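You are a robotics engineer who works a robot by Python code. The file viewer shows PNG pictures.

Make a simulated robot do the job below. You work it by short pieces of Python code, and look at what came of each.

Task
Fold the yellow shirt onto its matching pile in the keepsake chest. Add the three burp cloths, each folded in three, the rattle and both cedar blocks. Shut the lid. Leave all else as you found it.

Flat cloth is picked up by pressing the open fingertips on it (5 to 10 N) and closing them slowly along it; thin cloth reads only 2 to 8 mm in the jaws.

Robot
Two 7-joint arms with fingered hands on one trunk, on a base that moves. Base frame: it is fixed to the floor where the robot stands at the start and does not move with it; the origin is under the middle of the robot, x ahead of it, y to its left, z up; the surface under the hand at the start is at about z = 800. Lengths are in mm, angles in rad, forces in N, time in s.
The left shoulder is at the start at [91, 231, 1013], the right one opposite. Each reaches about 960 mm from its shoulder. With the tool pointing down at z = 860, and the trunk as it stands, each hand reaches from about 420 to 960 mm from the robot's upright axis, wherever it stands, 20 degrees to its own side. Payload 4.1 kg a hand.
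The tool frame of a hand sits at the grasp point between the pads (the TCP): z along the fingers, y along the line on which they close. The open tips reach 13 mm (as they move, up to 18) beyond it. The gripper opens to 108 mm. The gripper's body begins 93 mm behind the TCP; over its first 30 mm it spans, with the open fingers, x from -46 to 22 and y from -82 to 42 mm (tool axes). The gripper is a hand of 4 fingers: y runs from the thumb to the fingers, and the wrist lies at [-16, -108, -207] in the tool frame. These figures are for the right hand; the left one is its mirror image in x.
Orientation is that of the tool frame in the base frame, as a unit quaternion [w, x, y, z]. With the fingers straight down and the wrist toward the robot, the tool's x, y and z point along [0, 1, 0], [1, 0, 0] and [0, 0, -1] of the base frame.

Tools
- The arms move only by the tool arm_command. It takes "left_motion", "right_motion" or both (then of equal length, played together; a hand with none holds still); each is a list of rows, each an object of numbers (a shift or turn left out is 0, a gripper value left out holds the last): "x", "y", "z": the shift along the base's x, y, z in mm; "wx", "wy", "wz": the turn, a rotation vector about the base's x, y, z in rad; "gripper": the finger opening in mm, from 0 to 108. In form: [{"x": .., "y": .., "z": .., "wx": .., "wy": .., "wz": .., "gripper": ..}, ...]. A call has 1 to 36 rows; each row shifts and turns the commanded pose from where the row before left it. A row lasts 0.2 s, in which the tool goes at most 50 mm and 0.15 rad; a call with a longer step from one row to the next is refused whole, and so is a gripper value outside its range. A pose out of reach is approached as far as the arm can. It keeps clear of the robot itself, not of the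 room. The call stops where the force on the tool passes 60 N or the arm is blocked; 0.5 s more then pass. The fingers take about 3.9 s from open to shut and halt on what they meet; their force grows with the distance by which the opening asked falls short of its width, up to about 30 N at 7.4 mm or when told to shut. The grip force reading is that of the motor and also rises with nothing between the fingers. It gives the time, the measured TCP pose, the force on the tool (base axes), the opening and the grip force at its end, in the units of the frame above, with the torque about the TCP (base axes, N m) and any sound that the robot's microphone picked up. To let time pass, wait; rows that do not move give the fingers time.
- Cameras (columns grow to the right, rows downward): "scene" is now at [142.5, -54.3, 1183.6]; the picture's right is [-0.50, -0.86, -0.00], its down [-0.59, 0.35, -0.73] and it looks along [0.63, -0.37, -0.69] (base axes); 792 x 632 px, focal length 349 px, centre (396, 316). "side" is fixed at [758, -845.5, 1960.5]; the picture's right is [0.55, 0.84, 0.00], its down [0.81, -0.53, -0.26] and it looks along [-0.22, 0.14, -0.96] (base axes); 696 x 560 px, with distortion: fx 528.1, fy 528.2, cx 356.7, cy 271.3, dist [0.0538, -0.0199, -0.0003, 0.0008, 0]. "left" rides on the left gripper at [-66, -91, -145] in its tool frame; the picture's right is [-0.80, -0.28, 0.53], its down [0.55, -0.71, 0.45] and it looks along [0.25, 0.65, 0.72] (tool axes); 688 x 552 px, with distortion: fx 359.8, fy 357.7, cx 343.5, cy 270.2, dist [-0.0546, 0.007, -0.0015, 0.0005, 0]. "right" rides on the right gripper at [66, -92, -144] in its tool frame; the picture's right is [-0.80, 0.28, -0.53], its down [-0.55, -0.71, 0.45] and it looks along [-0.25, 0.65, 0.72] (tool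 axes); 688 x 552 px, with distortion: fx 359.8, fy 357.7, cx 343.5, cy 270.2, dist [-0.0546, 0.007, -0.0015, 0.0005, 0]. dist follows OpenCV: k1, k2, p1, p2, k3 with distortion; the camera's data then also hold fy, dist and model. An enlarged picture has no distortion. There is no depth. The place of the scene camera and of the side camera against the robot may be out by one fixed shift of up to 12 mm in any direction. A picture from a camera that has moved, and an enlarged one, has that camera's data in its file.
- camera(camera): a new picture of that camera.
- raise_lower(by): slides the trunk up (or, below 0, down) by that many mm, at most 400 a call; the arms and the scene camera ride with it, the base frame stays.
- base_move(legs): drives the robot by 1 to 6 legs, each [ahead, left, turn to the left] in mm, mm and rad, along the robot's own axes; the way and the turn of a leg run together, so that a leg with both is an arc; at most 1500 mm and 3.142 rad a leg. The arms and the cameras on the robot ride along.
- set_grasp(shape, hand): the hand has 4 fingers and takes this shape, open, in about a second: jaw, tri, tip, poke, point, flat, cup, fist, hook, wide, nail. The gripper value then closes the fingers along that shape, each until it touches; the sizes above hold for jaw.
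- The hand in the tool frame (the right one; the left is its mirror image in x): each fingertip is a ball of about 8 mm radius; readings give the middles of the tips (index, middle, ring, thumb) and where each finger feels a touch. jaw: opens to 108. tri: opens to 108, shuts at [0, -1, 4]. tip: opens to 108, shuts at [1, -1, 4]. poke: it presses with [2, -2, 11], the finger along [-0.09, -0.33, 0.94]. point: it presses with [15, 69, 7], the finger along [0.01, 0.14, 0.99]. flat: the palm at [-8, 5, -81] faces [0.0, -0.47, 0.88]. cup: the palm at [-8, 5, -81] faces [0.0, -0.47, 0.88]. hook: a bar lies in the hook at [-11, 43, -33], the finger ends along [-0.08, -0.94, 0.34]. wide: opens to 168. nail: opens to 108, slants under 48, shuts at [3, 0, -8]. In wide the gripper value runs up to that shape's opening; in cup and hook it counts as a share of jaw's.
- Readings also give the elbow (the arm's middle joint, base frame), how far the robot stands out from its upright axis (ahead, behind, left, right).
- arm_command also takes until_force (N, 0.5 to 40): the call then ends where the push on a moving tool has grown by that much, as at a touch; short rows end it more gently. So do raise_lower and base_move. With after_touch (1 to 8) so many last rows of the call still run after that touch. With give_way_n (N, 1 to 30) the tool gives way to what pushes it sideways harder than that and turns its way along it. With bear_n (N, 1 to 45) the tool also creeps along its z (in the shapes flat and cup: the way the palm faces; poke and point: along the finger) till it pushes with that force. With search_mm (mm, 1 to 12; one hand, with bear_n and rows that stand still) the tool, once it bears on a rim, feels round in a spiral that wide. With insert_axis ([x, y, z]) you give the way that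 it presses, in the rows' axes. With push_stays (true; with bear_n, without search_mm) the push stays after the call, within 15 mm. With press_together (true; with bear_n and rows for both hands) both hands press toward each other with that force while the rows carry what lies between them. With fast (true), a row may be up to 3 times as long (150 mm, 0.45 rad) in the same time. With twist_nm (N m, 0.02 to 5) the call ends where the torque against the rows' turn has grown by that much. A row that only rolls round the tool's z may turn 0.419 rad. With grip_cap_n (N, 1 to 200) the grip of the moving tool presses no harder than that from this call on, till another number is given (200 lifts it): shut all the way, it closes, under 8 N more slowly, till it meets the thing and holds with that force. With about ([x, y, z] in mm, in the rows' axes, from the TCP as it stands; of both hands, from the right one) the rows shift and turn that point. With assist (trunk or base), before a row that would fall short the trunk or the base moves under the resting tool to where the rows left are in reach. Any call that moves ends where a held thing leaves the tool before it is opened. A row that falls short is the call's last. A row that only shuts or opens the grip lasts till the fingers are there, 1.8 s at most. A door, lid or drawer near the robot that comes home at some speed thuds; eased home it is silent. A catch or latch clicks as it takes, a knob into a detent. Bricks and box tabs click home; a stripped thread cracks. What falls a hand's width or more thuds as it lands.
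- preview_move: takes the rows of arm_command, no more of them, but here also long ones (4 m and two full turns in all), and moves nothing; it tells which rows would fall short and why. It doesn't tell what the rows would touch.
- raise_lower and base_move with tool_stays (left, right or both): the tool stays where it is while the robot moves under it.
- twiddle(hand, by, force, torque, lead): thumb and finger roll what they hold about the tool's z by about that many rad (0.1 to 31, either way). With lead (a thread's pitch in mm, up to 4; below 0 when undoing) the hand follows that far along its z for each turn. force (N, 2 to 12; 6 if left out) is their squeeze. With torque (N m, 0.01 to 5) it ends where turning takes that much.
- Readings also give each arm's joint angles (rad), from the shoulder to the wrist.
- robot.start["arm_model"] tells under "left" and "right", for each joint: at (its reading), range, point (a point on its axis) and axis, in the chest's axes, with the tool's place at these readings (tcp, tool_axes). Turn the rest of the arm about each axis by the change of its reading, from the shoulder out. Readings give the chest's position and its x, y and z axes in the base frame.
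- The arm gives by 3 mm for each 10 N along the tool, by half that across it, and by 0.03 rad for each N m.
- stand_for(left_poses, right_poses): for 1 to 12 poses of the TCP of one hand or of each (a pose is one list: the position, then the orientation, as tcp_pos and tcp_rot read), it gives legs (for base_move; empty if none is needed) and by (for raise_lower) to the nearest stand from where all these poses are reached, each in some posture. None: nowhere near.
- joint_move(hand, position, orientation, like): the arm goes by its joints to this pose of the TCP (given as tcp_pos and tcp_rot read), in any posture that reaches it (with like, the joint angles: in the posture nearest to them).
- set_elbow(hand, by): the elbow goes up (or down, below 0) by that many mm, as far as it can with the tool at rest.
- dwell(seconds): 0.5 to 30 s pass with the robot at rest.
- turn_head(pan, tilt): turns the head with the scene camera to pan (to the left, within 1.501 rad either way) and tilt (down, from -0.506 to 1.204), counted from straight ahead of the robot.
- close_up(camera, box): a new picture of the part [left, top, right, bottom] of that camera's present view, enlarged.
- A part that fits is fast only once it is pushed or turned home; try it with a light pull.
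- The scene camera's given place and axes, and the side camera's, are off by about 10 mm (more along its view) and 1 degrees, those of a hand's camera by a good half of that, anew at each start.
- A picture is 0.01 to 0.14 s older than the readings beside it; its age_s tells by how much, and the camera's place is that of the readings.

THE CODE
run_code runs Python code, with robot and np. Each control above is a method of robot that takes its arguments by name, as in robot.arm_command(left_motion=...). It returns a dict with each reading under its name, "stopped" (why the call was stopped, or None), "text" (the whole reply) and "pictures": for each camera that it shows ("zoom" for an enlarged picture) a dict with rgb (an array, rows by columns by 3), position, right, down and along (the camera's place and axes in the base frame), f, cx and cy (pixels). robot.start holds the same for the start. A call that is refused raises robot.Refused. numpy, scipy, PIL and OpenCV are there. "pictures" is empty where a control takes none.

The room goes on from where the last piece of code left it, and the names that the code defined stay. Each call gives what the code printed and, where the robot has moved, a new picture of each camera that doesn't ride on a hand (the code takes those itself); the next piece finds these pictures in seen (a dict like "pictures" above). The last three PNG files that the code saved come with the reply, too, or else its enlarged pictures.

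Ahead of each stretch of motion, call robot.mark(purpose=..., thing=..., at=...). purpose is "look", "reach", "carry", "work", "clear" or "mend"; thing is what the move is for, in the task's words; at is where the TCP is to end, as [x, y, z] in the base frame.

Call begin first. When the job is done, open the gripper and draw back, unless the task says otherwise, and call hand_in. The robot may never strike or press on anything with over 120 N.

Request:
begin()

```text
The code runs in /workdir/runs/start0.
t: 0.0
left_tcp_pos: [690.9, -109.1, 932.4]
left_tcp_rot: [-0.001, 0.706, 0.708, 0.0]
left_contact_force: [0.0, 0.0, 0.0]
left_torque: [0.0, 0.0, 0.0]
left_grip_width: 107.5
left_grasp_force: 0.1
left_shape: jaw
left_fingertips: [[-8.9, 61.3, 4.6], [10.2, 62.2, 4.3], [27.9, 62.3, -0.2], [6.1, -60.1, 1.9]]
left_joint angles: [1.826, 0.429, -1.251, 1.155, -1.911, 1.436, -2.014]
left_elbow: [460.0, 218.0, 1121.0]
right_tcp_pos: [448.2, -536.4, 1020.7]
right_tcp_rot: [-0.001, 0.706, 0.708, -0.001]
right_contact_force: [0.0, 0.0, 0.0]
right_torque: [0.0, 0.0, 0.0]
right_grip_width: 107.8
right_grasp_force: 0.1
right_shape: jaw
right_fingertips: [[8.7, 61.5, 3.5], [-9.9, 61.6, 4.1], [-28.6, 60.9, -0.1], [-6.9, -61.5, 1.7]]
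right_joint angles: [0.962, 2.271, -0.737, 2.115, 1.99, -0.972, 0.333]
right_elbow: [-5.0, -554.0, 1192.0]
trunk travel left (down, up): [-494.0, 446.0]
robot x, y, heading: [-1.0, -0.9, 0.003]
stands out: [770.0, 290.0, 310.0, 640.0]
chest position: [3.3, -2.2, 986.9]
chest axes: [[1.0, 0.0, -0.0033], [0.0, 1.0, 0.0022], [0.0033, -0.0022, 1.0]]
head pan, tilt: [-0.527, 0.754]
at 0 s; pictures: scene, side
```

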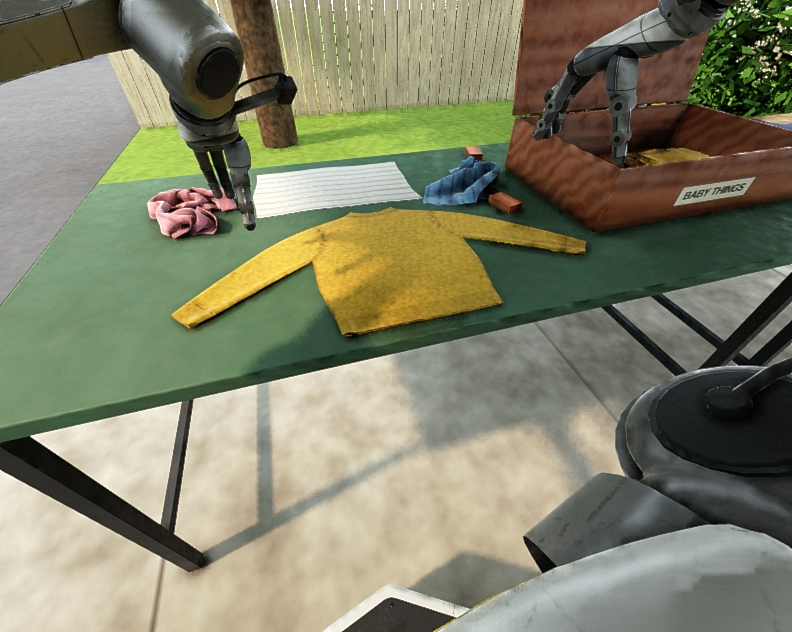

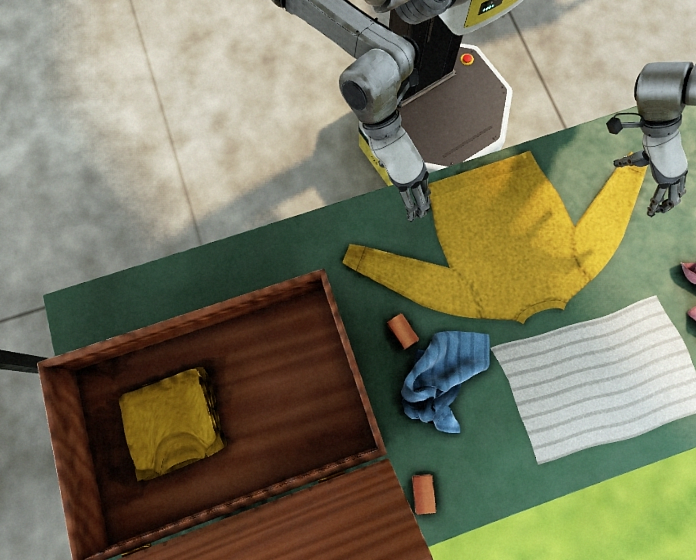

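```python
import numpy as np, cv2, json
from PIL import Image
print(robot.start.keys())
for k,v in robot.start['pictures'].items():
    print(k,{a:(b if a!='rgb' else b.shape) for a,b in v.items()})
print(json.dumps(robot.start['arm_model'],default=lambda o:o.tolist()))
def save(p,name,scale=1):
    im=Image.fromarray(p['rgb'] if isinstance(p,dict) else p)
    if scale!=1: im=im.resize((int(im.width*scale),int(im.height*scale)),Image.LANCZOS)
    im.save(name)
r=robot.close_up(camera='side',box=[20,250,420,560]); print(r['text']); save(r['pictures']['zoom'],'a.png')
r=robot.close_up(camera='side',box=[330,120,696,420]); save(r['pictures']['zoom'],'b.png')
r=robot.close_up(camera='scene',box=[120,130,320,290]); save(r['pictures']['zoom'],'c.png')
```

```text
dict_keys(['stopped', 'text', 't', 'left_tcp_pos', 'left_tcp_rot', 'left_contact_force', 'left_torque', 'left_grip_width', 'left_grasp_force', 'left_shape', 'left_fingertips', 'left_joint angles', 'left_elbow', 'right_tcp_pos', 'right_tcp_rot', 'right_contact_force', 'right_torque', 'right_grip_width', 'right_grasp_force', 'right_shape', 'right_fingertips', 'right_joint angles', 'right_elbow', 'trunk travel left (down, up)', 'robot x, y, heading', 'stands out', 'chest position', 'chest axes', 'head pan, tilt', 'pictures', 'arm_model'])
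scene {'position': array([ 142.5,  -54.3, 1183.6]), 'right': array([-5.037e-01, -8.639e-01, -3.000e-04]), 'down': array([-0.5941,  0.3466, -0.7259]), 'along': array([ 0.6272, -0.3655, -0.6878]), 'f': 349.1, 'cx': 396.0, 'cy': 316.0, 'age_s': 0.043, 'rgb': (632, 792, 3)}
right {'position': array([ 356.7, -471.3, 1165.4]), 'right': array([ 0.2843, -0.7965,  0.5337]), 'down': array([-0.7041, -0.5513, -0.4476]), 'along': array([ 0.6508, -0.2485, -0.7175]), 'f': 359.8, 'cx': 343.5, 'cy': 270.2, 'fy': 357.7, 'dist': array([-0.0546,  0.007 , -0.0015,  0.0005,  0.    ]), 'model': 'radial', 'age_s': 0.049, 'rgb': (552, 688, 3)}
left {'position': array([ 599.1, -175.4, 1076.8]), 'right': array([-0.2812, -0.7985, -0.5323]), 'down': array([-0.7073,  0.5473, -0.4475]), 'along': array([ 0.6487,  0.2506, -0.7187]), 'f': 359.8, 'cx': 343.5, 'cy': 270.2, 'fy': 357.7, 'dist': array([-0.0546,  0.007 , -0.0015,  0.0005,  0.    ]), 'model': 'radial', 'age_s': 0.038, 'rgb': (552, 688, 3)}
side {'position': array([ 758. , -845.5, 1960.5]), 'right': array([0.5481, 0.8364, 0.    ]), 'down': array([ 0.8071, -0.5289, -0.2623]), 'along': array([-0.2194,  0.1438, -0.965 ]), 'f': 528.1, 'cx': 356.7, 'cy': 271.3, 'fy': 528.2, 'dist': array([ 0.0538, -0.0199, -0.0003,  0.0008,  0.    ]), 'model': 'radial', 'age_s': 0.04, 'rgb': (560, 696, 3)}
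{"left": {"at": [1.82614, 0.42848, -1.2514, 1.15558, -1.91131, 1.43588, -2.01463], "range": [[-1.15192, 2.96706], [-0.40143, 2.56563], [-2.56563, 2.56563], [0.03491, 2.51327], [-2.86234, 2.86234], [-2.00713, 2.00713], [-3.00197, 3.00197]], "point": [[66.7, 167.9, 0.2], [87.7, 233.5, 26.1], [197.8, 239.1, 58.3], [455.9, 220.8, 134.8], [527.7, 140.5, 158.5], [575.5, -88.3, 157.3], [608.8, -88.4, 113.5]], "axis": [[0.001, -0.956, -0.2934], [-0.2557, -0.2839, 0.9242], [-0.9587, -0.0491, -0.2803], [0.2819, -0.0312, -0.9589], [-0.4217, 0.8937, -0.1531], [0.7181, 0.4323, 0.5454], [-0.6053, 0.0012, 0.796]], "slides": [false, false, false, false, false, false, false], "tcp": [684.7, -104.9, -49.1], "tool_axes": [[-0.0019, 1.0, -0.0029], [1.0, 0.0019, 0.0043], [0.0043, -0.0029, -1.0]]}, "right": {"at": [0.96098, 2.27137, -0.73601, 2.11621, 1.9895, -0.9725, 0.33388], "range": [[-1.15192, 2.96706], [-0.40143, 2.56563], [-2.56563, 2.56563], [0.03491, 2.51327], [-2.86234, 2.86234], [-2.00713, 2.00713], [-3.00197, 3.00197]], "point": [[66.7, -163.4, 0.9], [84.5, -234.3, 10.0], [47.6, -327.6, 65.8], [-9.2, -550.9, 206.4], [99.0, -546.9, 227.3], [332.0, -547.2, 245.9], [365.3, -547.4, 202.2]], "axis": [[-0.001, -0.9547, 0.2977], [-0.5701, -0.244, -0.7845], [-0.3213, -0.8126, 0.4863], [-0.1777, 0.5561, 0.8119], [0.9619, 0.2724, 0.024], [0.2621, -0.9435, 0.2028], [0.6062, -0.0026, -0.7953]], "slides": [false, false, false, false, false, false, false], "tcp": [441.3, -531.8, 39.5], "tool_axes": [[-0.0016, 1.0, -0.0044], [1.0, 0.0016, 0.0055], [0.0055, -0.0044, -1.0]]}}
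1.76 times; it has an f, cx and cy of its own
at 0 s; pictures: a.png, b.png, c.png
```

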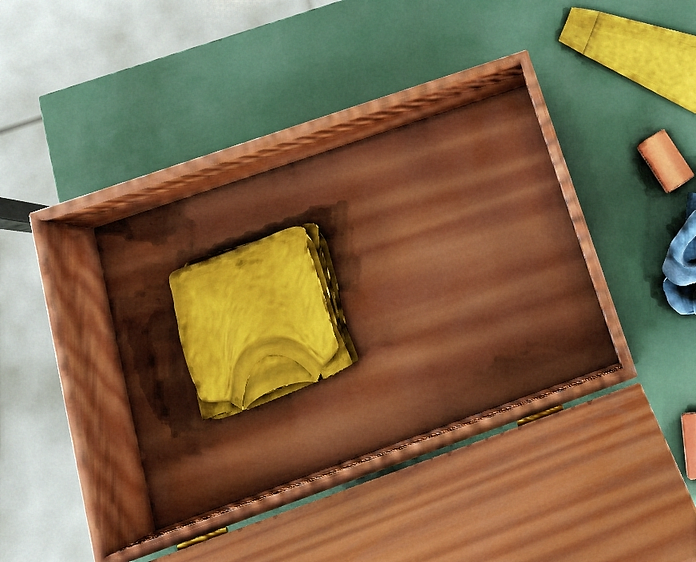

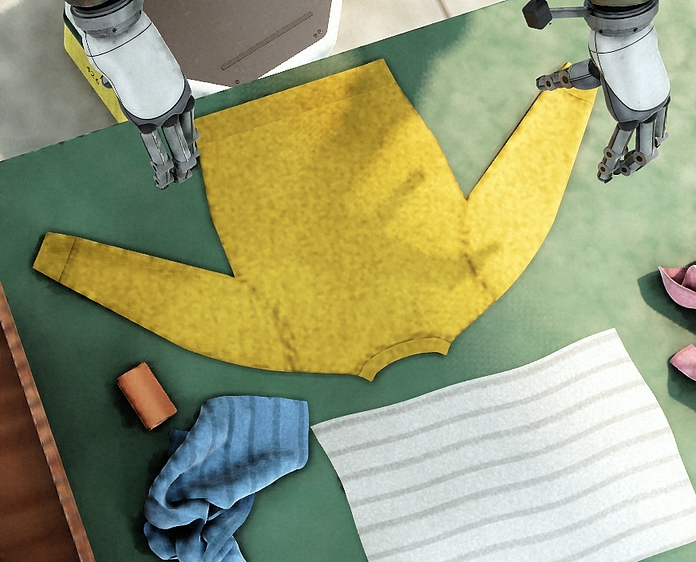

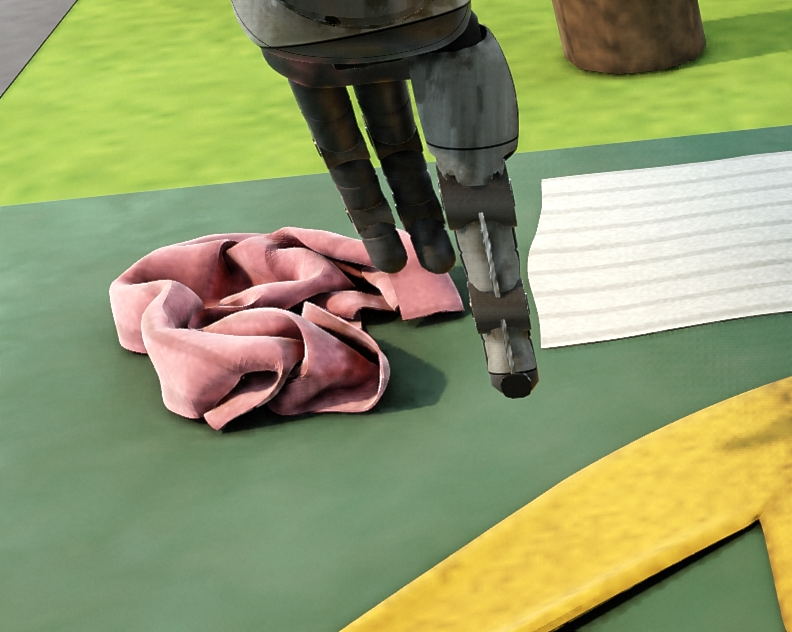

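```python
save(robot.start['pictures']['left'],'a.png',1.3); save(robot.start['pictures']['right'],'b.png',1.3)
r=robot.close_up(camera='scene',box=[400,0,792,300]); save(r['pictures']['zoom'],'c.png')
```

```text
at 0 s; pictures: a.png, b.png, c.png
```

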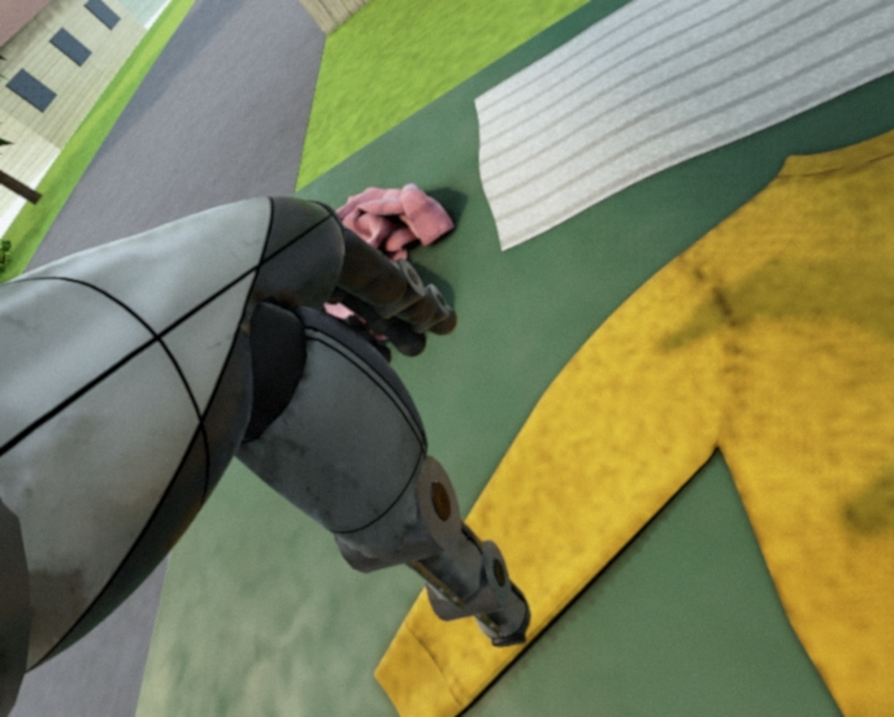

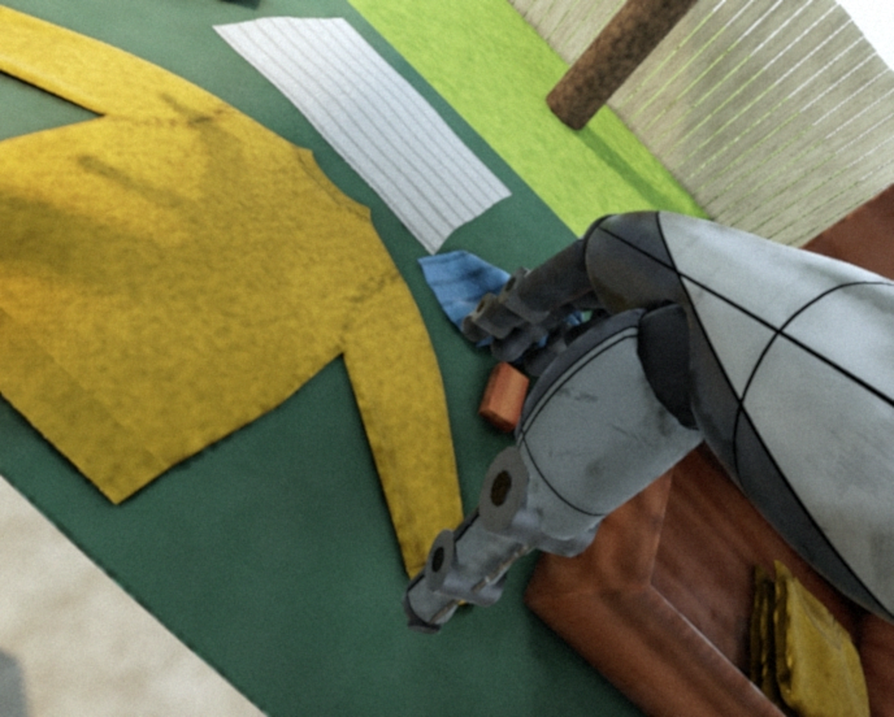

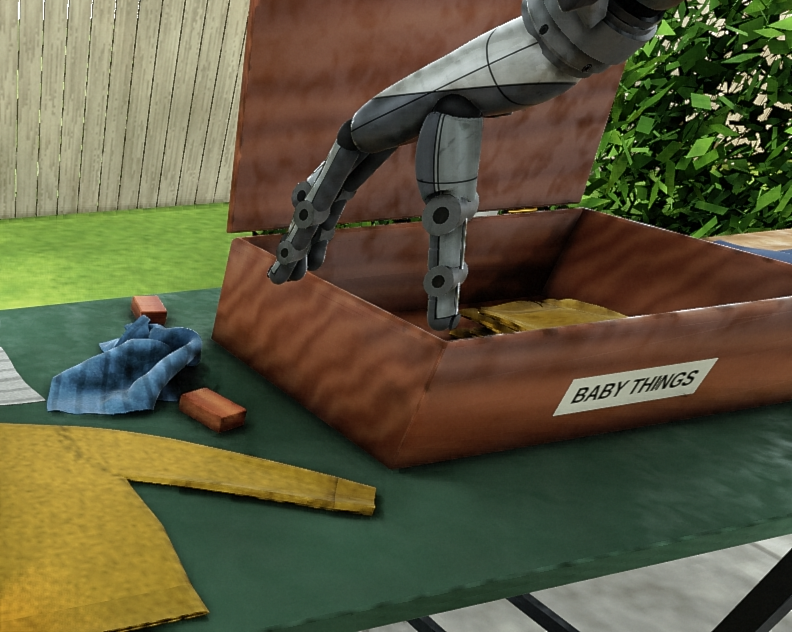

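```python
from scipy.spatial.transform import Rotation as Rot
def ray(p,u,v):
    fy=p.get('fy',p['f'])
    if 'dist' in p and p['dist'] is not None:
        K=np.array([[p['f'],0,p['cx']],[0,fy,p['cy']],[0,0,1.]])
        xy=cv2.undistortPoints(np.array([[[u,v]]],float),K,np.array(p['dist'],float))[0,0]
    else: xy=np.array([(u-p['cx'])/p['f'],(v-p['cy'])/fy])
    d=np.array(p['right'])*xy[0]+np.array(p['down'])*xy[1]+np.array(p['along'])
    return np.array(p['position'],float),d/np.linalg.norm(d)
def onz(p,u,v,z=800):
    o,d=ray(p,u,v); return o+d*(z-o[2])/d[2]
def proj(p,P):
    P=np.asarray(P,float); d=P-np.array(p['position'])
    z=d@np.array(p['along']); x=d@np.array(p['right'])/z; y=d@np.array(p['down'])/z
    if 'dist' in p and p['dist'] is not None:
        k1,k2,p1,p2,k3=p['dist']; r2=x*x+y*y; s=1+k1*r2+k2*r2*r2+k3*r2**3
        x,y=x*s+2*p1*x*y+p2*(r2+2*x*x), y*s+p1*(r2+2*y*y)+2*p2*x*y
    u=x*p['f']+p['cx']; v=y*p.get('fy',p['f'])+p['cy']
    u=np.where(z>1,u,-1e4)
    return np.stack([u,v],-1)
def tri(obs):
    A=np.zeros((3,3));b=np.zeros(3);rs=[]
    for p,u,v in obs:
        o,d=ray(p,u,v);M=np.eye(3)-np.outer(d,d);A+=M;b+=M@o;rs.append((o,M))
    X=np.linalg.solve(A,b)
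    return X,[round(float(np.linalg.norm(M@(X-o))),1) for o,M in rs]
def ortho(p,xr,yr,z=800,s=1.0,name=None,grid=50,marks=()):
    # up = +x , left = +y
    H=int((xr[1]-xr[0])*s);W=int((yr[1]-yr[0])*s)
    X=xr[1]-np.arange(H)/s;Y=yr[1]-np.arange(W)/s
    XX,YY=np.meshgrid(X,Y,indexing='ij')
    uv=proj(p,np.stack([XX,YY,np.full_like(XX,z)],-1)).astype(np.float32)
    im=cv2.remap(np.ascontiguousarray(p['rgb']),uv[...,0],uv[...,1],cv2.INTER_CUBIC)
    if grid:
        ov=im.copy()
        for x in range(int(np.ceil(xr[0]/grid))*grid,int(xr[1])+1,grid):
            r=int((xr[1]-x)*s);cv2.line(ov,(0,r),(W,r),(255,255,255),1)
        for y in range(int(np.ceil(yr[0]/grid))*grid,int(yr[1])+1,grid):
            c=int((yr[1]-y)*s);cv2.line(ov,(c,0),(c,H),(255,255,255),1)
        im=cv2.addWeighted(ov,.25,im,.75,0)
        g2=grid if grid*s>=45 else grid*2
        for x in range(int(np.ceil(xr[0]/g2))*g2,int(xr[1])+1,g2):
            r=int((xr[1]-x)*s);cv2.putText(im,str(x),(2,r-2),0,.4,(255,255,255),1,cv2.LINE_AA)
        for y in range(int(np.ceil(yr[0]/g2))*g2,int(yr[1])+1,g2):
            c=int((yr[1]-y)*s);cv2.putText(im,str(y),(c+2,12),0,.4,(255,255,255),1,cv2.LINE_AA)
    for m in marks:
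        cv2.circle(im,(int((yr[1]-m[1])*s),int((xr[1]-m[0])*s)),3,(255,0,255),-1)
    if name: Image.fromarray(im).save(name)
    return im
S0=robot.start['pictures']
ortho(S0['side'],(0,1200),(-1400,300),800,0.75,'a.png',grid=100)
ortho(S0['scene'],(0,1200),(-1400,300),800,0.75,'b.png',grid=100)
pairs={'hemL':((342,335),(531,152)),'hemR':((502,304),(431,183)),'cuffR1':((585,253),(350,244)),'cuffR2':((586,240),(342,261)),'armpitL':((313,261),(576,225)),'armpitR':((465,238),(452,266)),'whiteNR':((421,197),(492,347)),'whiteNL':((254,216),(656,296)),'whiteFR':((394,161),(537,464)),'chestFLtop':((620,169),(325,269)),'chestBLtop':((516,118),(387,457))}
for k,(a,b) in pairs.items():
    X,e=tri([(S0['scene'],*a),(S0['side'],*b)]);print(k,X.round(),e,onz(S0['scene'],*a).round(),onz(S0['side'],*b).round())
```

```text
hemL [ 481. -165.  815.] [3.6, 3.6] [ 497. -167.  800.] [ 475. -159.  800.]
hemR [ 415. -410.  816.] [2.0, 2.0] [ 429. -424.  800.] [ 409. -406.  800.]
cuffR1 [ 442. -649.  817.] [6.7, 6.7] [ 460. -671.  800.] [ 431. -650.  800.]
cuffR2 [ 468. -686.  820.] [8.2, 8.2] [ 492. -714.  800.] [ 455. -687.  800.]
armpitL [ 681. -194.  814.] [2.4, 2.4] [ 705. -198.  800.] [ 679. -188.  800.]
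armpitR [ 606. -487.  814.] [1.7, 1.7] [ 624. -502.  800.] [ 603. -484.  800.]
whiteNR [ 803. -517.  813.] [7.4, 7.4] [ 834. -529.  800.] [ 799. -520.  800.]
whiteNL [ 907. -148.  812.] [8.4, 8.4] [ 944. -145.  800.] [ 905. -150.  800.]
whiteFR [1042. -582.  811.] [9.5, 9.5] [1081. -594.  800.] [1039. -588.  800.]
chestFLtop [ 493. -741.  940.] [6.2, 6.2] [  699. -1124.   800.] [ 450. -730.  800.]
chestBLtop [ 854. -835.  933.] [5.9, 5.9] [ 1241. -1247.   800.] [ 861. -838.  800.]
at 0 s; pictures: a.png, b.png
```

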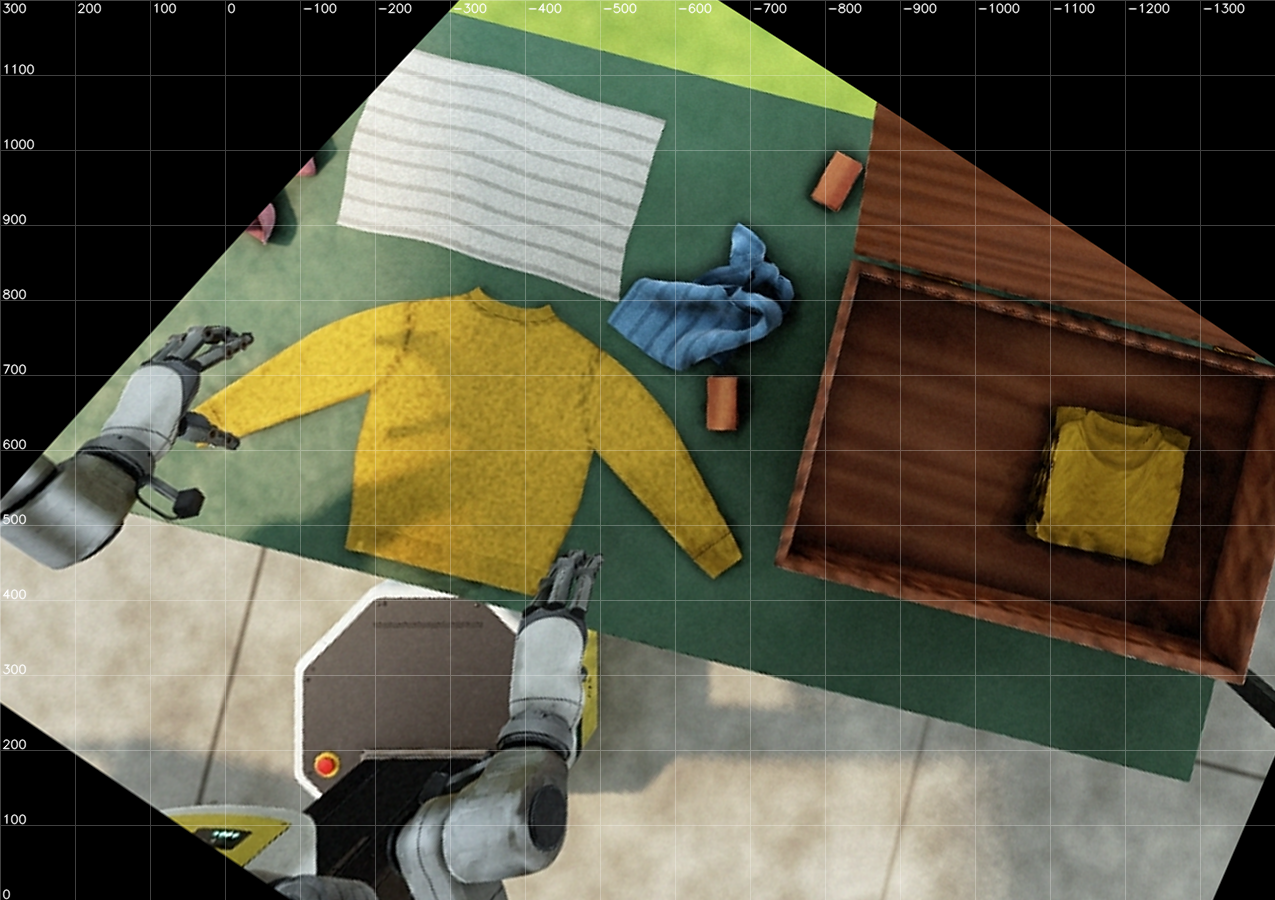

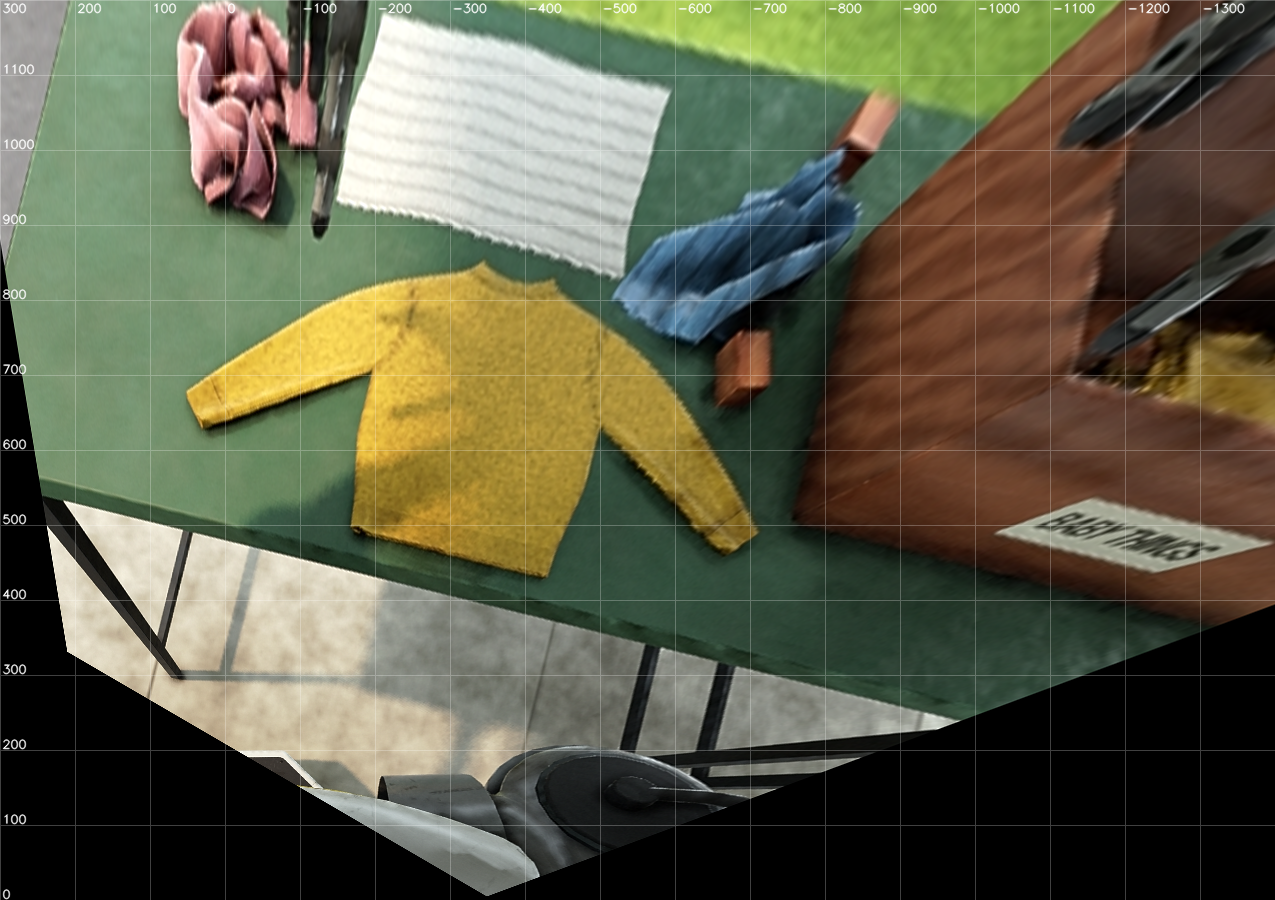

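```python
r=robot.close_up(camera='side',box=[105,355,245,490]); Zp=r['pictures']['zoom']; save(Zp,'a.png',1.3)
r=robot.close_up(camera='right',box=[540,400,688,552]); save(r['pictures']['zoom'],'b.png',1.2)
r=robot.close_up(camera='scene',box=[280,190,520,350]); save(r['pictures']['zoom'],'c.png',1.3)
```

```text
at 0 s; pictures: a.png, b.png, c.png
```

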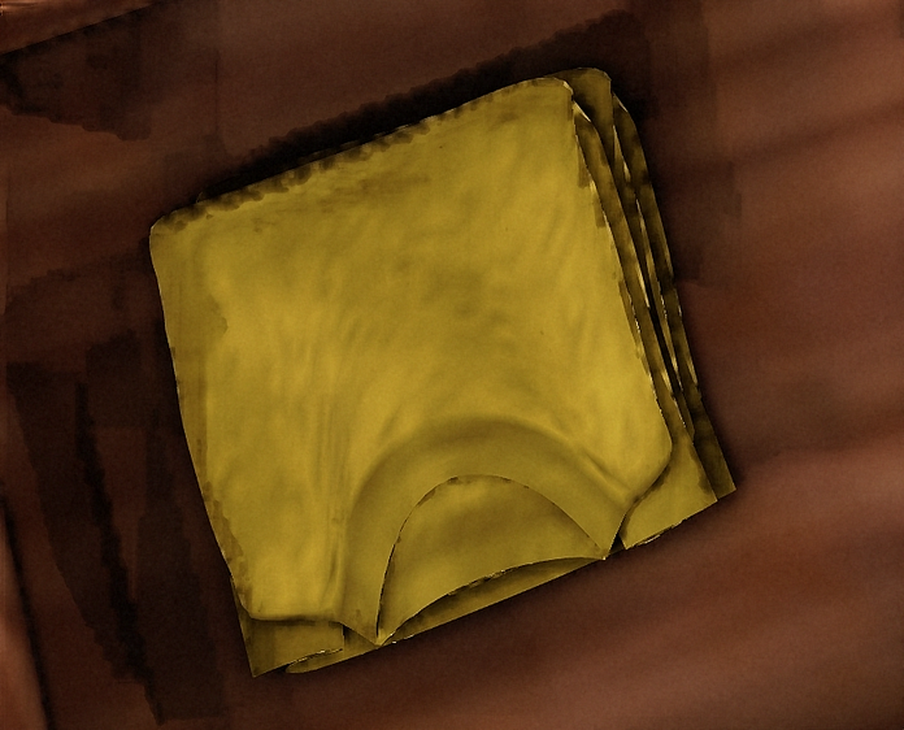

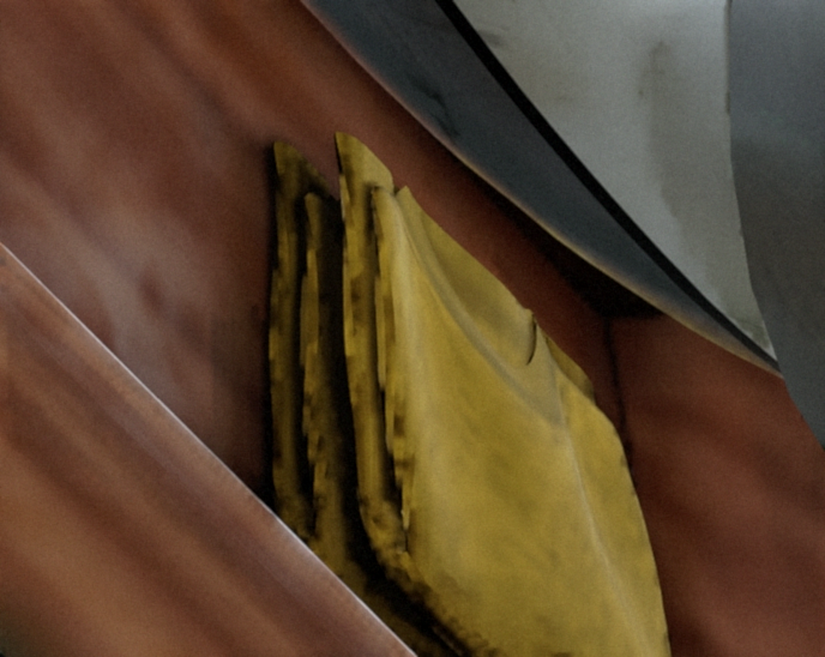

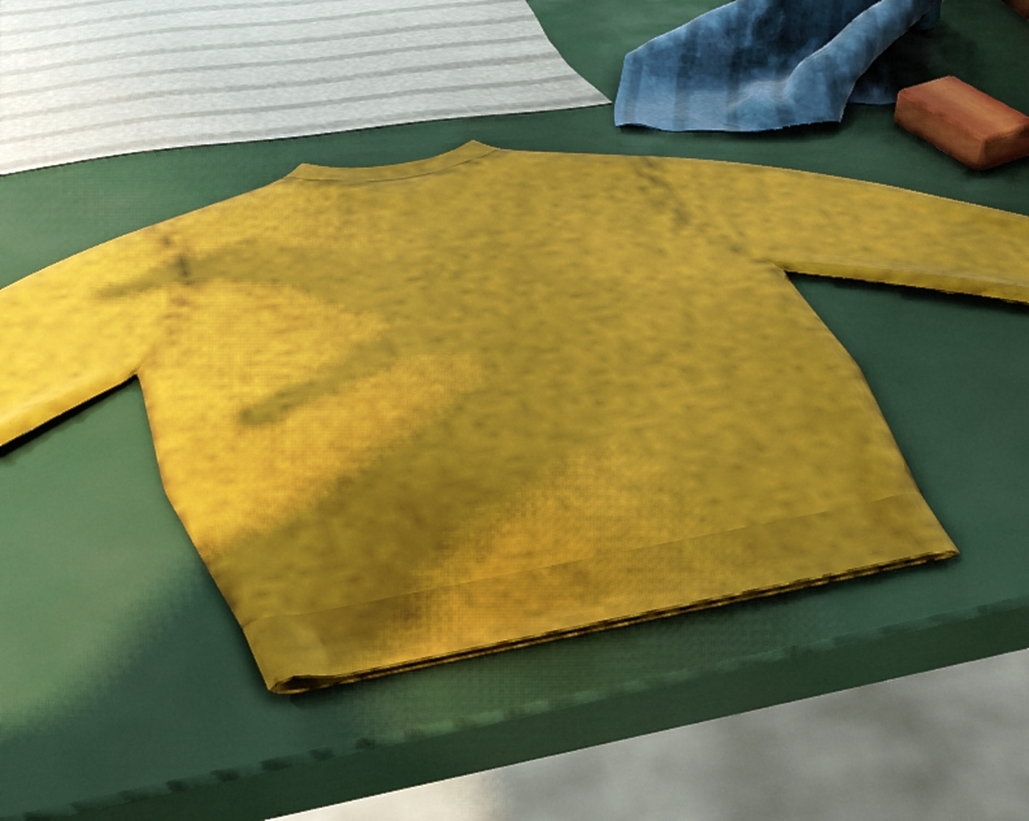

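```python
def zoom(cam,box): return robot.close_up(camera=cam,box=[int(b) for b in box])['pictures']['zoom']
def patches(cam,pts,half=16,name='a.png',cols=4,size=280):
    out={};tiles=[]
    base=robot.camera(camera=cam)['pictures'][cam]
    Hh,Ww=base['rgb'].shape[:2]
    for k,(u,v) in pts.items():
        z=zoom(cam,[max(0,min(u-50,Ww-100)),max(0,min(v-40,Hh-80)),max(0,min(u-50,Ww-100))+100,max(0,min(v-40,Hh-80))+80])
        o,d=ray(base,u,v); c=proj(z,o+d*1000)
        sc=z['f']/base['f']; hw=half*sc
        M=np.array([[size/(2*hw),0,size/2-c[0]*size/(2*hw)],[0,size/(2*hw),size/2-c[1]*size/(2*hw)]])
        t=cv2.warpAffine(np.ascontiguousarray(z['rgb']),M,(size,size),flags=cv2.INTER_CUBIC)
        cv2.drawMarker(t,(size//2,size//2),(255,0,255),cv2.MARKER_CROSS,10,1)
        cv2.putText(t,k,(3,14),0,.5,(255,255,255),1,cv2.LINE_AA)
        tiles.append(t); out[k]=(z,M)
    while len(tiles)%cols: tiles.append(np.zeros_like(tiles[0]))
    Image.fromarray(np.vstack([np.hstack(tiles[i:i+cols]) for i in range(0,len(tiles),cols)])).save(name)
    return out
ps={'hemL':(342,335),'hemR':(502,304),'cuffR1':(585,253),'armL':(313,261),'armR':(465,238),'colL':(350,213),'colR':(391,208),'wNR':(421,197),'wNL':(254,216),'wFR':(394,161),'wFL':(257,175),'cuffL1':(190,328),'cuffL2':(171,315),'chFL':(620,169),'thumbL':(249,225),'thumbR':(620,162)}
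pd={'hemL':(531,152),'hemR':(431,183),'cuffR1':(350,244),'armL':(576,225),'armR':(452,266),'colL':(565,308),'colR':(525,324),'wNR':(492,347),'wNL':(656,296),'wFR':(537,464),'cuffR2':(342,261),'chFL':(325,269),'thumbL':(618,163),'tabFR':(43,294),'chFR':(38,362),'chBL':(387,457)}
pl={'armL':(552,343),'colL':(606,120),'wNL':(386,192),'wFL':(366,77),'cuffL2':(288,519),'thumbL':(392,486)}
pr={'hemR':(89,388),'armL':(80,88),'armR':(262,272),'colL':(240,115),'colR':(285,161),'wNR':(333,196),'wNL':(164,21),'wFR':(393,150),'wFL':(264,14),'thumbR':(325,476)}
PS=patches('scene',ps,name='a.png');PD=patches('side',pd,name='b.png')
PL=patches('left',pl,name='l.png');PR=patches('right',pr,name='r.png')
Image.fromarray(np.vstack([np.array(Image.open('l.png')),np.array(Image.open('r.png'))])).save('c.png')
import os
for n in ['a.png','b.png','c.png']: Image.open(n).copy().save(n)
```

```text
at 0 s; pictures: a.png, b.png, c.png
```

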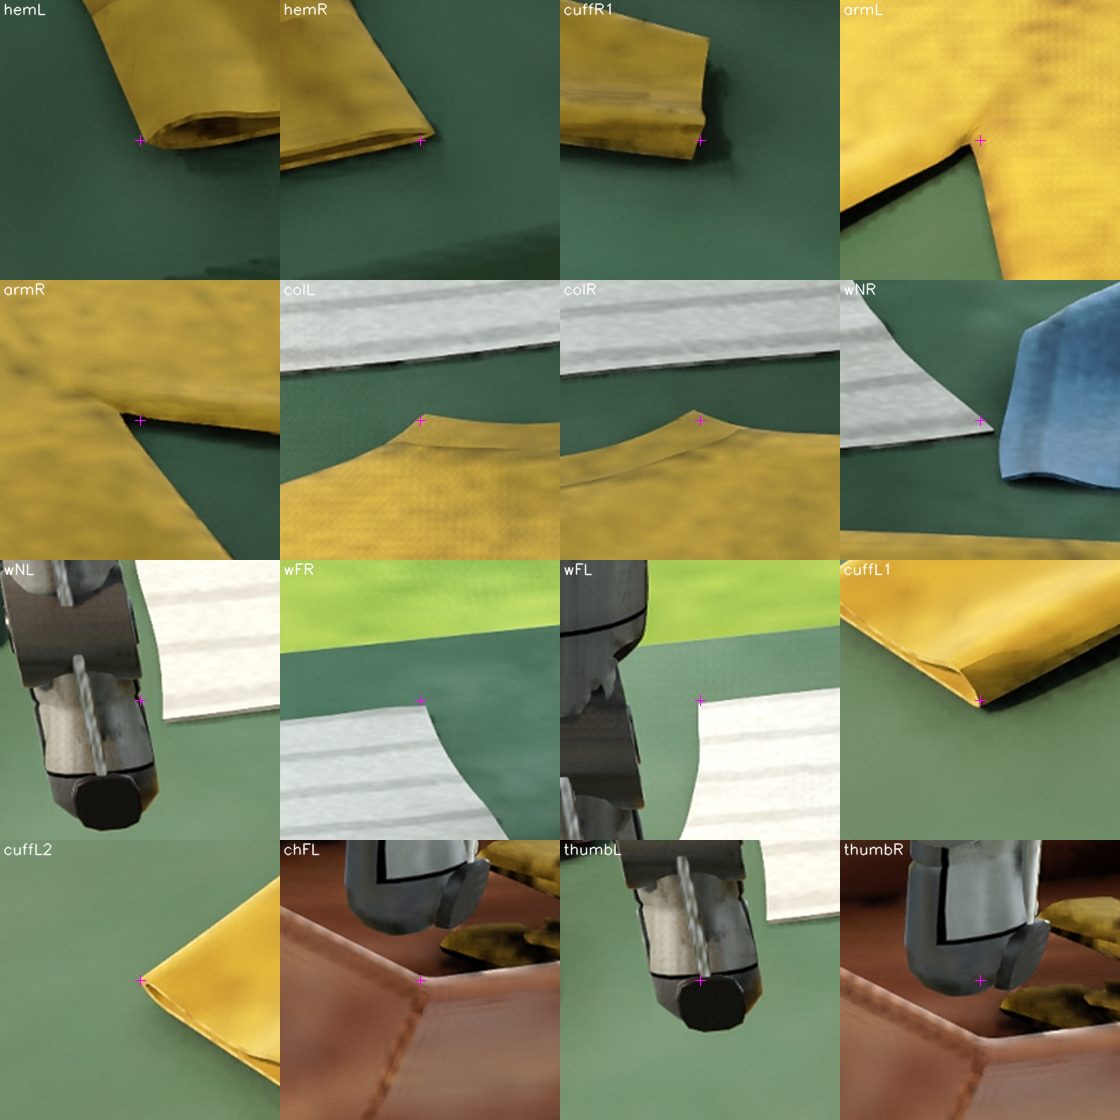

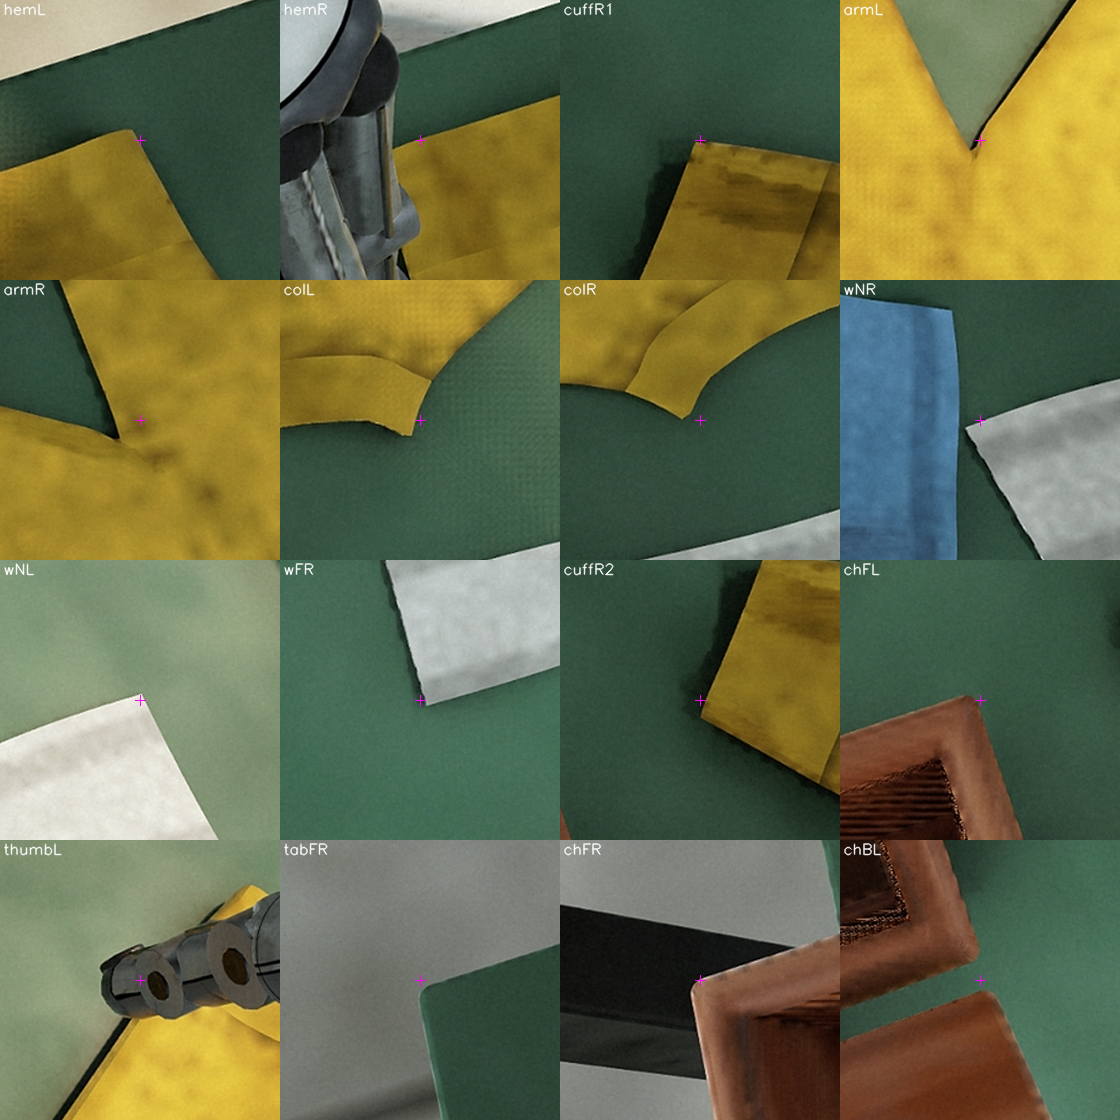

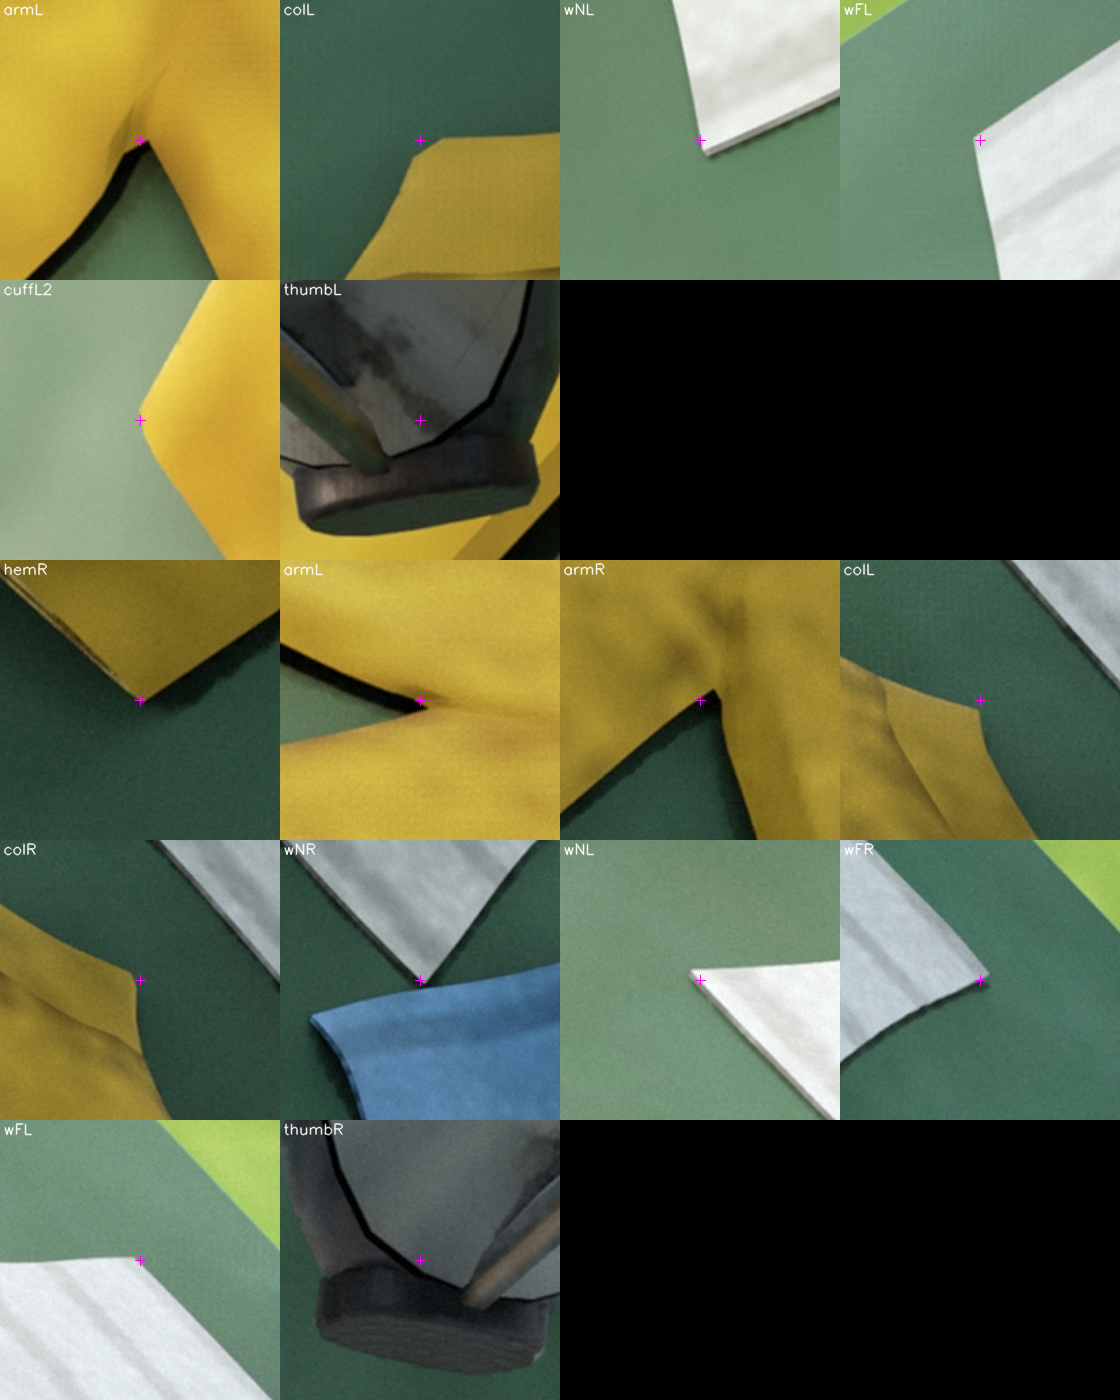

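```python
from scipy.optimize import least_squares
def tile2n(T,key,xy):
    z,M=T[key]; u=(xy[0]-M[0,2])/M[0,0]; v=(xy[1]-M[1,2])/M[1,1]
    o,d=ray(z,u,v); return o,d
def camR(p): 
    R=np.array([p['right'],p['down'],p['along']],float).T
    U,_,Vt=np.linalg.svd(R); return U@Vt
OBS=[]
def add(cam,T,name,xy,key=None,sig=0.5):
    o,d=tile2n(T,key or name,xy); p=S0[cam]; R=camR(p); dc=R.T@d
    OBS.append((cam,name,np.array(p['position'],float),R,dc[:2]/dc[2],sig/p['f']))
for n,xy,k in [('hemL',(148,142),0),('hemR',(155,133),0),('armL',(131,144),0),('armR',(121,132),0),('colL',(143,134),0),('colR',(134,130),0),('wNR',(153,150),0),('wNL',(163,158),0),('wFR',(146,146),0),('wFL',(138,143),0),('cuffL2',(140,141),0),('cuffR2',(150,39),'cuffR1'),('blueNL',(162,197),'wNR'),('chFL',(148,145),0)]: add('scene',PS,n,xy,k)
add('scene',PS,'thumbL',(152,150),sig=1.5);add('scene',PS,'thumbR',(120,110),sig=2)
for n,xy,k in [('hemL',(132,129),0),('armL',(132,151),0),('armR',(119,159),0),('colL',(131,156),0),('colR',(123,139),0),('wNR',(126,148),0),('blueNL',(111,30),'wNR'),('wNL',(141,134),0),('wFR',(146,145),0),('cuffR2',(141,156),0),('chFL',(130,138),0)]: add('side',PD,n,xy,k)
add('side',PD,'thumbL',(130,145),sig=1.2)
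for n,xy,k in [('armL',(148,141),0),('colL',(150,143),0),('wNL',(145,151),0),('wFL',(134,140),0),('cuffL2',(139,140),0)]: add('left',PL,n,xy,k,0.8)
for n,xy,k in [('hemR',(140,140),0),('armL',(148,148),0),('armR',(154,130),0),('colL',(140,151),0),('colR',(134,134),0),('wNR',(144,142),0),('blueNL',(31,178),'wNR'),('wNL',(131,130),0),('wFR',(149,132),0),('wFL',(136,138),0)]: add('right',PR,n,xy,k)
def qR(q): return Rot.from_quat([q[1],q[2],q[3],q[0]]).as_matrix()
def Rq(R):
    q=Rot.from_matrix(R).as_quat(); return [q[3],q[0],q[1],q[2]]
st=robot.start
KNOWN={'thumbL':(np.array(st['left_tcp_pos'])+qR(st['left_tcp_rot'])@np.array(st['left_fingertips'][3]),1.5),
       'thumbR':(np.array(st['right_tcp_pos'])+qR(st['right_tcp_rot'])@np.array(st['right_fingertips'][3]),1.5)}
ZK={'wNR':2,'wNL':2,'wFR':2,'wFL':2,'colL':3,'colR':3,'hemR':3,'hemL':3,'cuffL2':3,'cuffR2':3,'armL':4,'armR':4}
cams=['scene','side','left','right']
def bundle(zt=800,zs=3):
    names=sorted(set(o[1] for o in OBS)); X0=[]
    for n in names:
        A=np.zeros((3,3));b=np.zeros(3)
        for c,nn,o,R,xy,s in OBS:
            if nn==n:
                d=R@np.r_[xy,1];d/=np.linalg.norm(d);M=np.eye(3)-np.outer(d,d);A+=M;b+=M@o
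        X0.append(KNOWN[n][0] if n in KNOWN else np.linalg.solve(A,b))
    def res(x):
        r=[];C=x[:24].reshape(4,6);z=x[24];X=x[25:].reshape(-1,3)
        for c,n,o,R,xy,s in OBS:
            e=C[cams.index(c)];R2=R@Rot.from_rotvec(e[:3]).as_matrix();o2=o+R@e[3:]
            d=R2.T@(X[names.index(n)]-o2);r+=list((d[:2]/d[2]-xy)/s)
        for i,c in enumerate(cams):
            r+=list(C[i,:3]/(0.012 if i<2 else 0.007))+list(C[i,3:]/(10 if i<2 else 4))
        for n,(P,s) in KNOWN.items(): r+=list((X[names.index(n)]-P)/s)
        for n,h in ZK.items(): r.append((X[names.index(n),2]-z-h)/1.0)
        r.append((z-zt)/zs)
        return np.array(r)
    s=least_squares(res,np.r_[np.zeros(24),zt,np.ravel(X0)],x_scale='jac')
    C=s.x[:24].reshape(4,6);X=s.x[25:].reshape(-1,3)
    print('cost',s.cost,len(s.fun),'z',s.x[24]);print(np.round(np.c_[np.degrees(C[:,:3]),C[:,3:]],2))
    return {c:C[i] for i,c in enumerate(cams)},dict(zip(names,X))
CAL,PT=bundle()
for k,v in PT.items(): print(k,v.round(1))
def fix(p,cam):
    e=CAL[cam];R=camR(p);R2=R@Rot.from_rotvec(e[:3]).as_matrix();q=dict(p)
    q['position']=np.array(p['position'])+R@e[3:];q['right'],q['down'],q['along']=R2.T;return q
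sd=fix(S0['side'],'side')
a=onz(sd,43,294);b=onz(sd,635,108);print(a,b,np.degrees(np.arctan2(*(b-a)[:2])))
```

```text
cost 17.216966752895814 129 z 802.584754400923
[[ 0.13  0.56  0.45  2.47  8.83 -4.91]
 [-0.41 -0.04  0.17 -2.72 -4.65 -8.84]
 [-0.25 -0.14 -0.56 -4.16 -1.51  3.96]
 [ 0.34 -0.25  0.35 -2.    1.63 -5.93]]
armL [ 684.4 -198.3  805.6]
armR [ 606.7 -497.1  805.7]
blueNL [ 776.5 -514.9  804. ]
chFL [ 483.4 -750.   933.3]
colL [ 823.5 -344.4  805.4]
colR [ 799.8 -436.9  805.7]
cuffL2 [654.4  45.2 806.5]
cuffR2 [ 462.3 -696.1  806.7]
hemL [ 477.1 -167.2  806.5]
hemR [ 410.5 -423.6  805.1]
thumbL [ 630.6 -104.5  930. ]
thumbR [ 387.3 -543.  1018.7]
wFL [1152.  -219.4  804.5]
wFR [1045.  -594.4  804.9]
wNL [ 908.4 -154.6  804.5]
wNR [ 802.3 -529.5  804.3]
[  153.31005992 -1292.13793128   800.        ] [525.4733337  117.47201625 800.        ] 14.7896749729335
at 0 s; pictures: none, as the robot has not moved
```

```python
TH=np.radians(-14.7)
RT=Rot.from_euler('z',TH).as_matrix()   # table -> base
def B(p): return RT@np.asarray(p,float)
def T(p): return RT.T@np.asarray(p,float)
def totab(p,cam):
    q=fix(p,cam)
    for k in ['position','right','down','along']: q[k]=RT.T@np.asarray(q[k])
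    return q
def cam(c): return totab(robot.camera(camera=c)['pictures'][c],c)
def zm(c,box): return totab(zoom(c,box),c)
def zoomon(c,pts,pad=8):
    p=cam(c);uv=proj(p,np.array(pts,float));Hh,Ww=p['rgb'].shape[:2]
    l,t=uv.min(0)-pad;r,b=uv.max(0)+pad
    return zm(c,[max(0,l),max(0,t),min(Ww,r),min(Hh,b)])
def top(c,ur,vr,z=804,s=1.5,name='a.png',grid=50,marks=()):
    try: p=zoomon(c,[[u,v,z] for u in ur for v in vr])
    except Exception as e: print('nozoom',e); p=cam(c)
    ortho(p,ur,vr,z,s,name,grid,marks); return p
for k,v in PT.items(): print(k,T(v).round(1))
top('side',(430,930),(-600,260),805,1.5,'a.png')
top('side',(430,1250),(-1300,-500),933,1.2,'b.png')
ortho(cam('scene'),(400,1300),(-800,500),804,1.0,'c.png')
print(T(a),T(b))
```

```text
armL [712.3 -18.1 805.6]
armR [ 713.  -326.9  805.7]
blueNL [ 881.7 -301.   804. ]
chFL [ 657.9 -602.8  933.3]
colL [ 883.9 -124.2  805.4]
colR [ 884.5 -219.6  805.7]
cuffL2 [621.5 209.7 806.5]
cuffR2 [ 623.8 -556.   806.7]
hemL [503.9 -40.6 806.5]
hemR [ 504.6 -305.6  805.1]
thumbL [636.5  59.  930. ]
thumbR [ 512.4 -426.9 1018.7]
wFL [1169.9   80.1  804.5]
wFR [1161.6 -309.7  804.9]
wNL [917.9  81.  804.5]
wNR [ 910.4 -308.6  804.3]
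[  476.1821427  -1210.93970737   800.        ] [478.46395324 246.96992627 800.        ]
at 0 s; pictures: a.png, b.png, c.png
```

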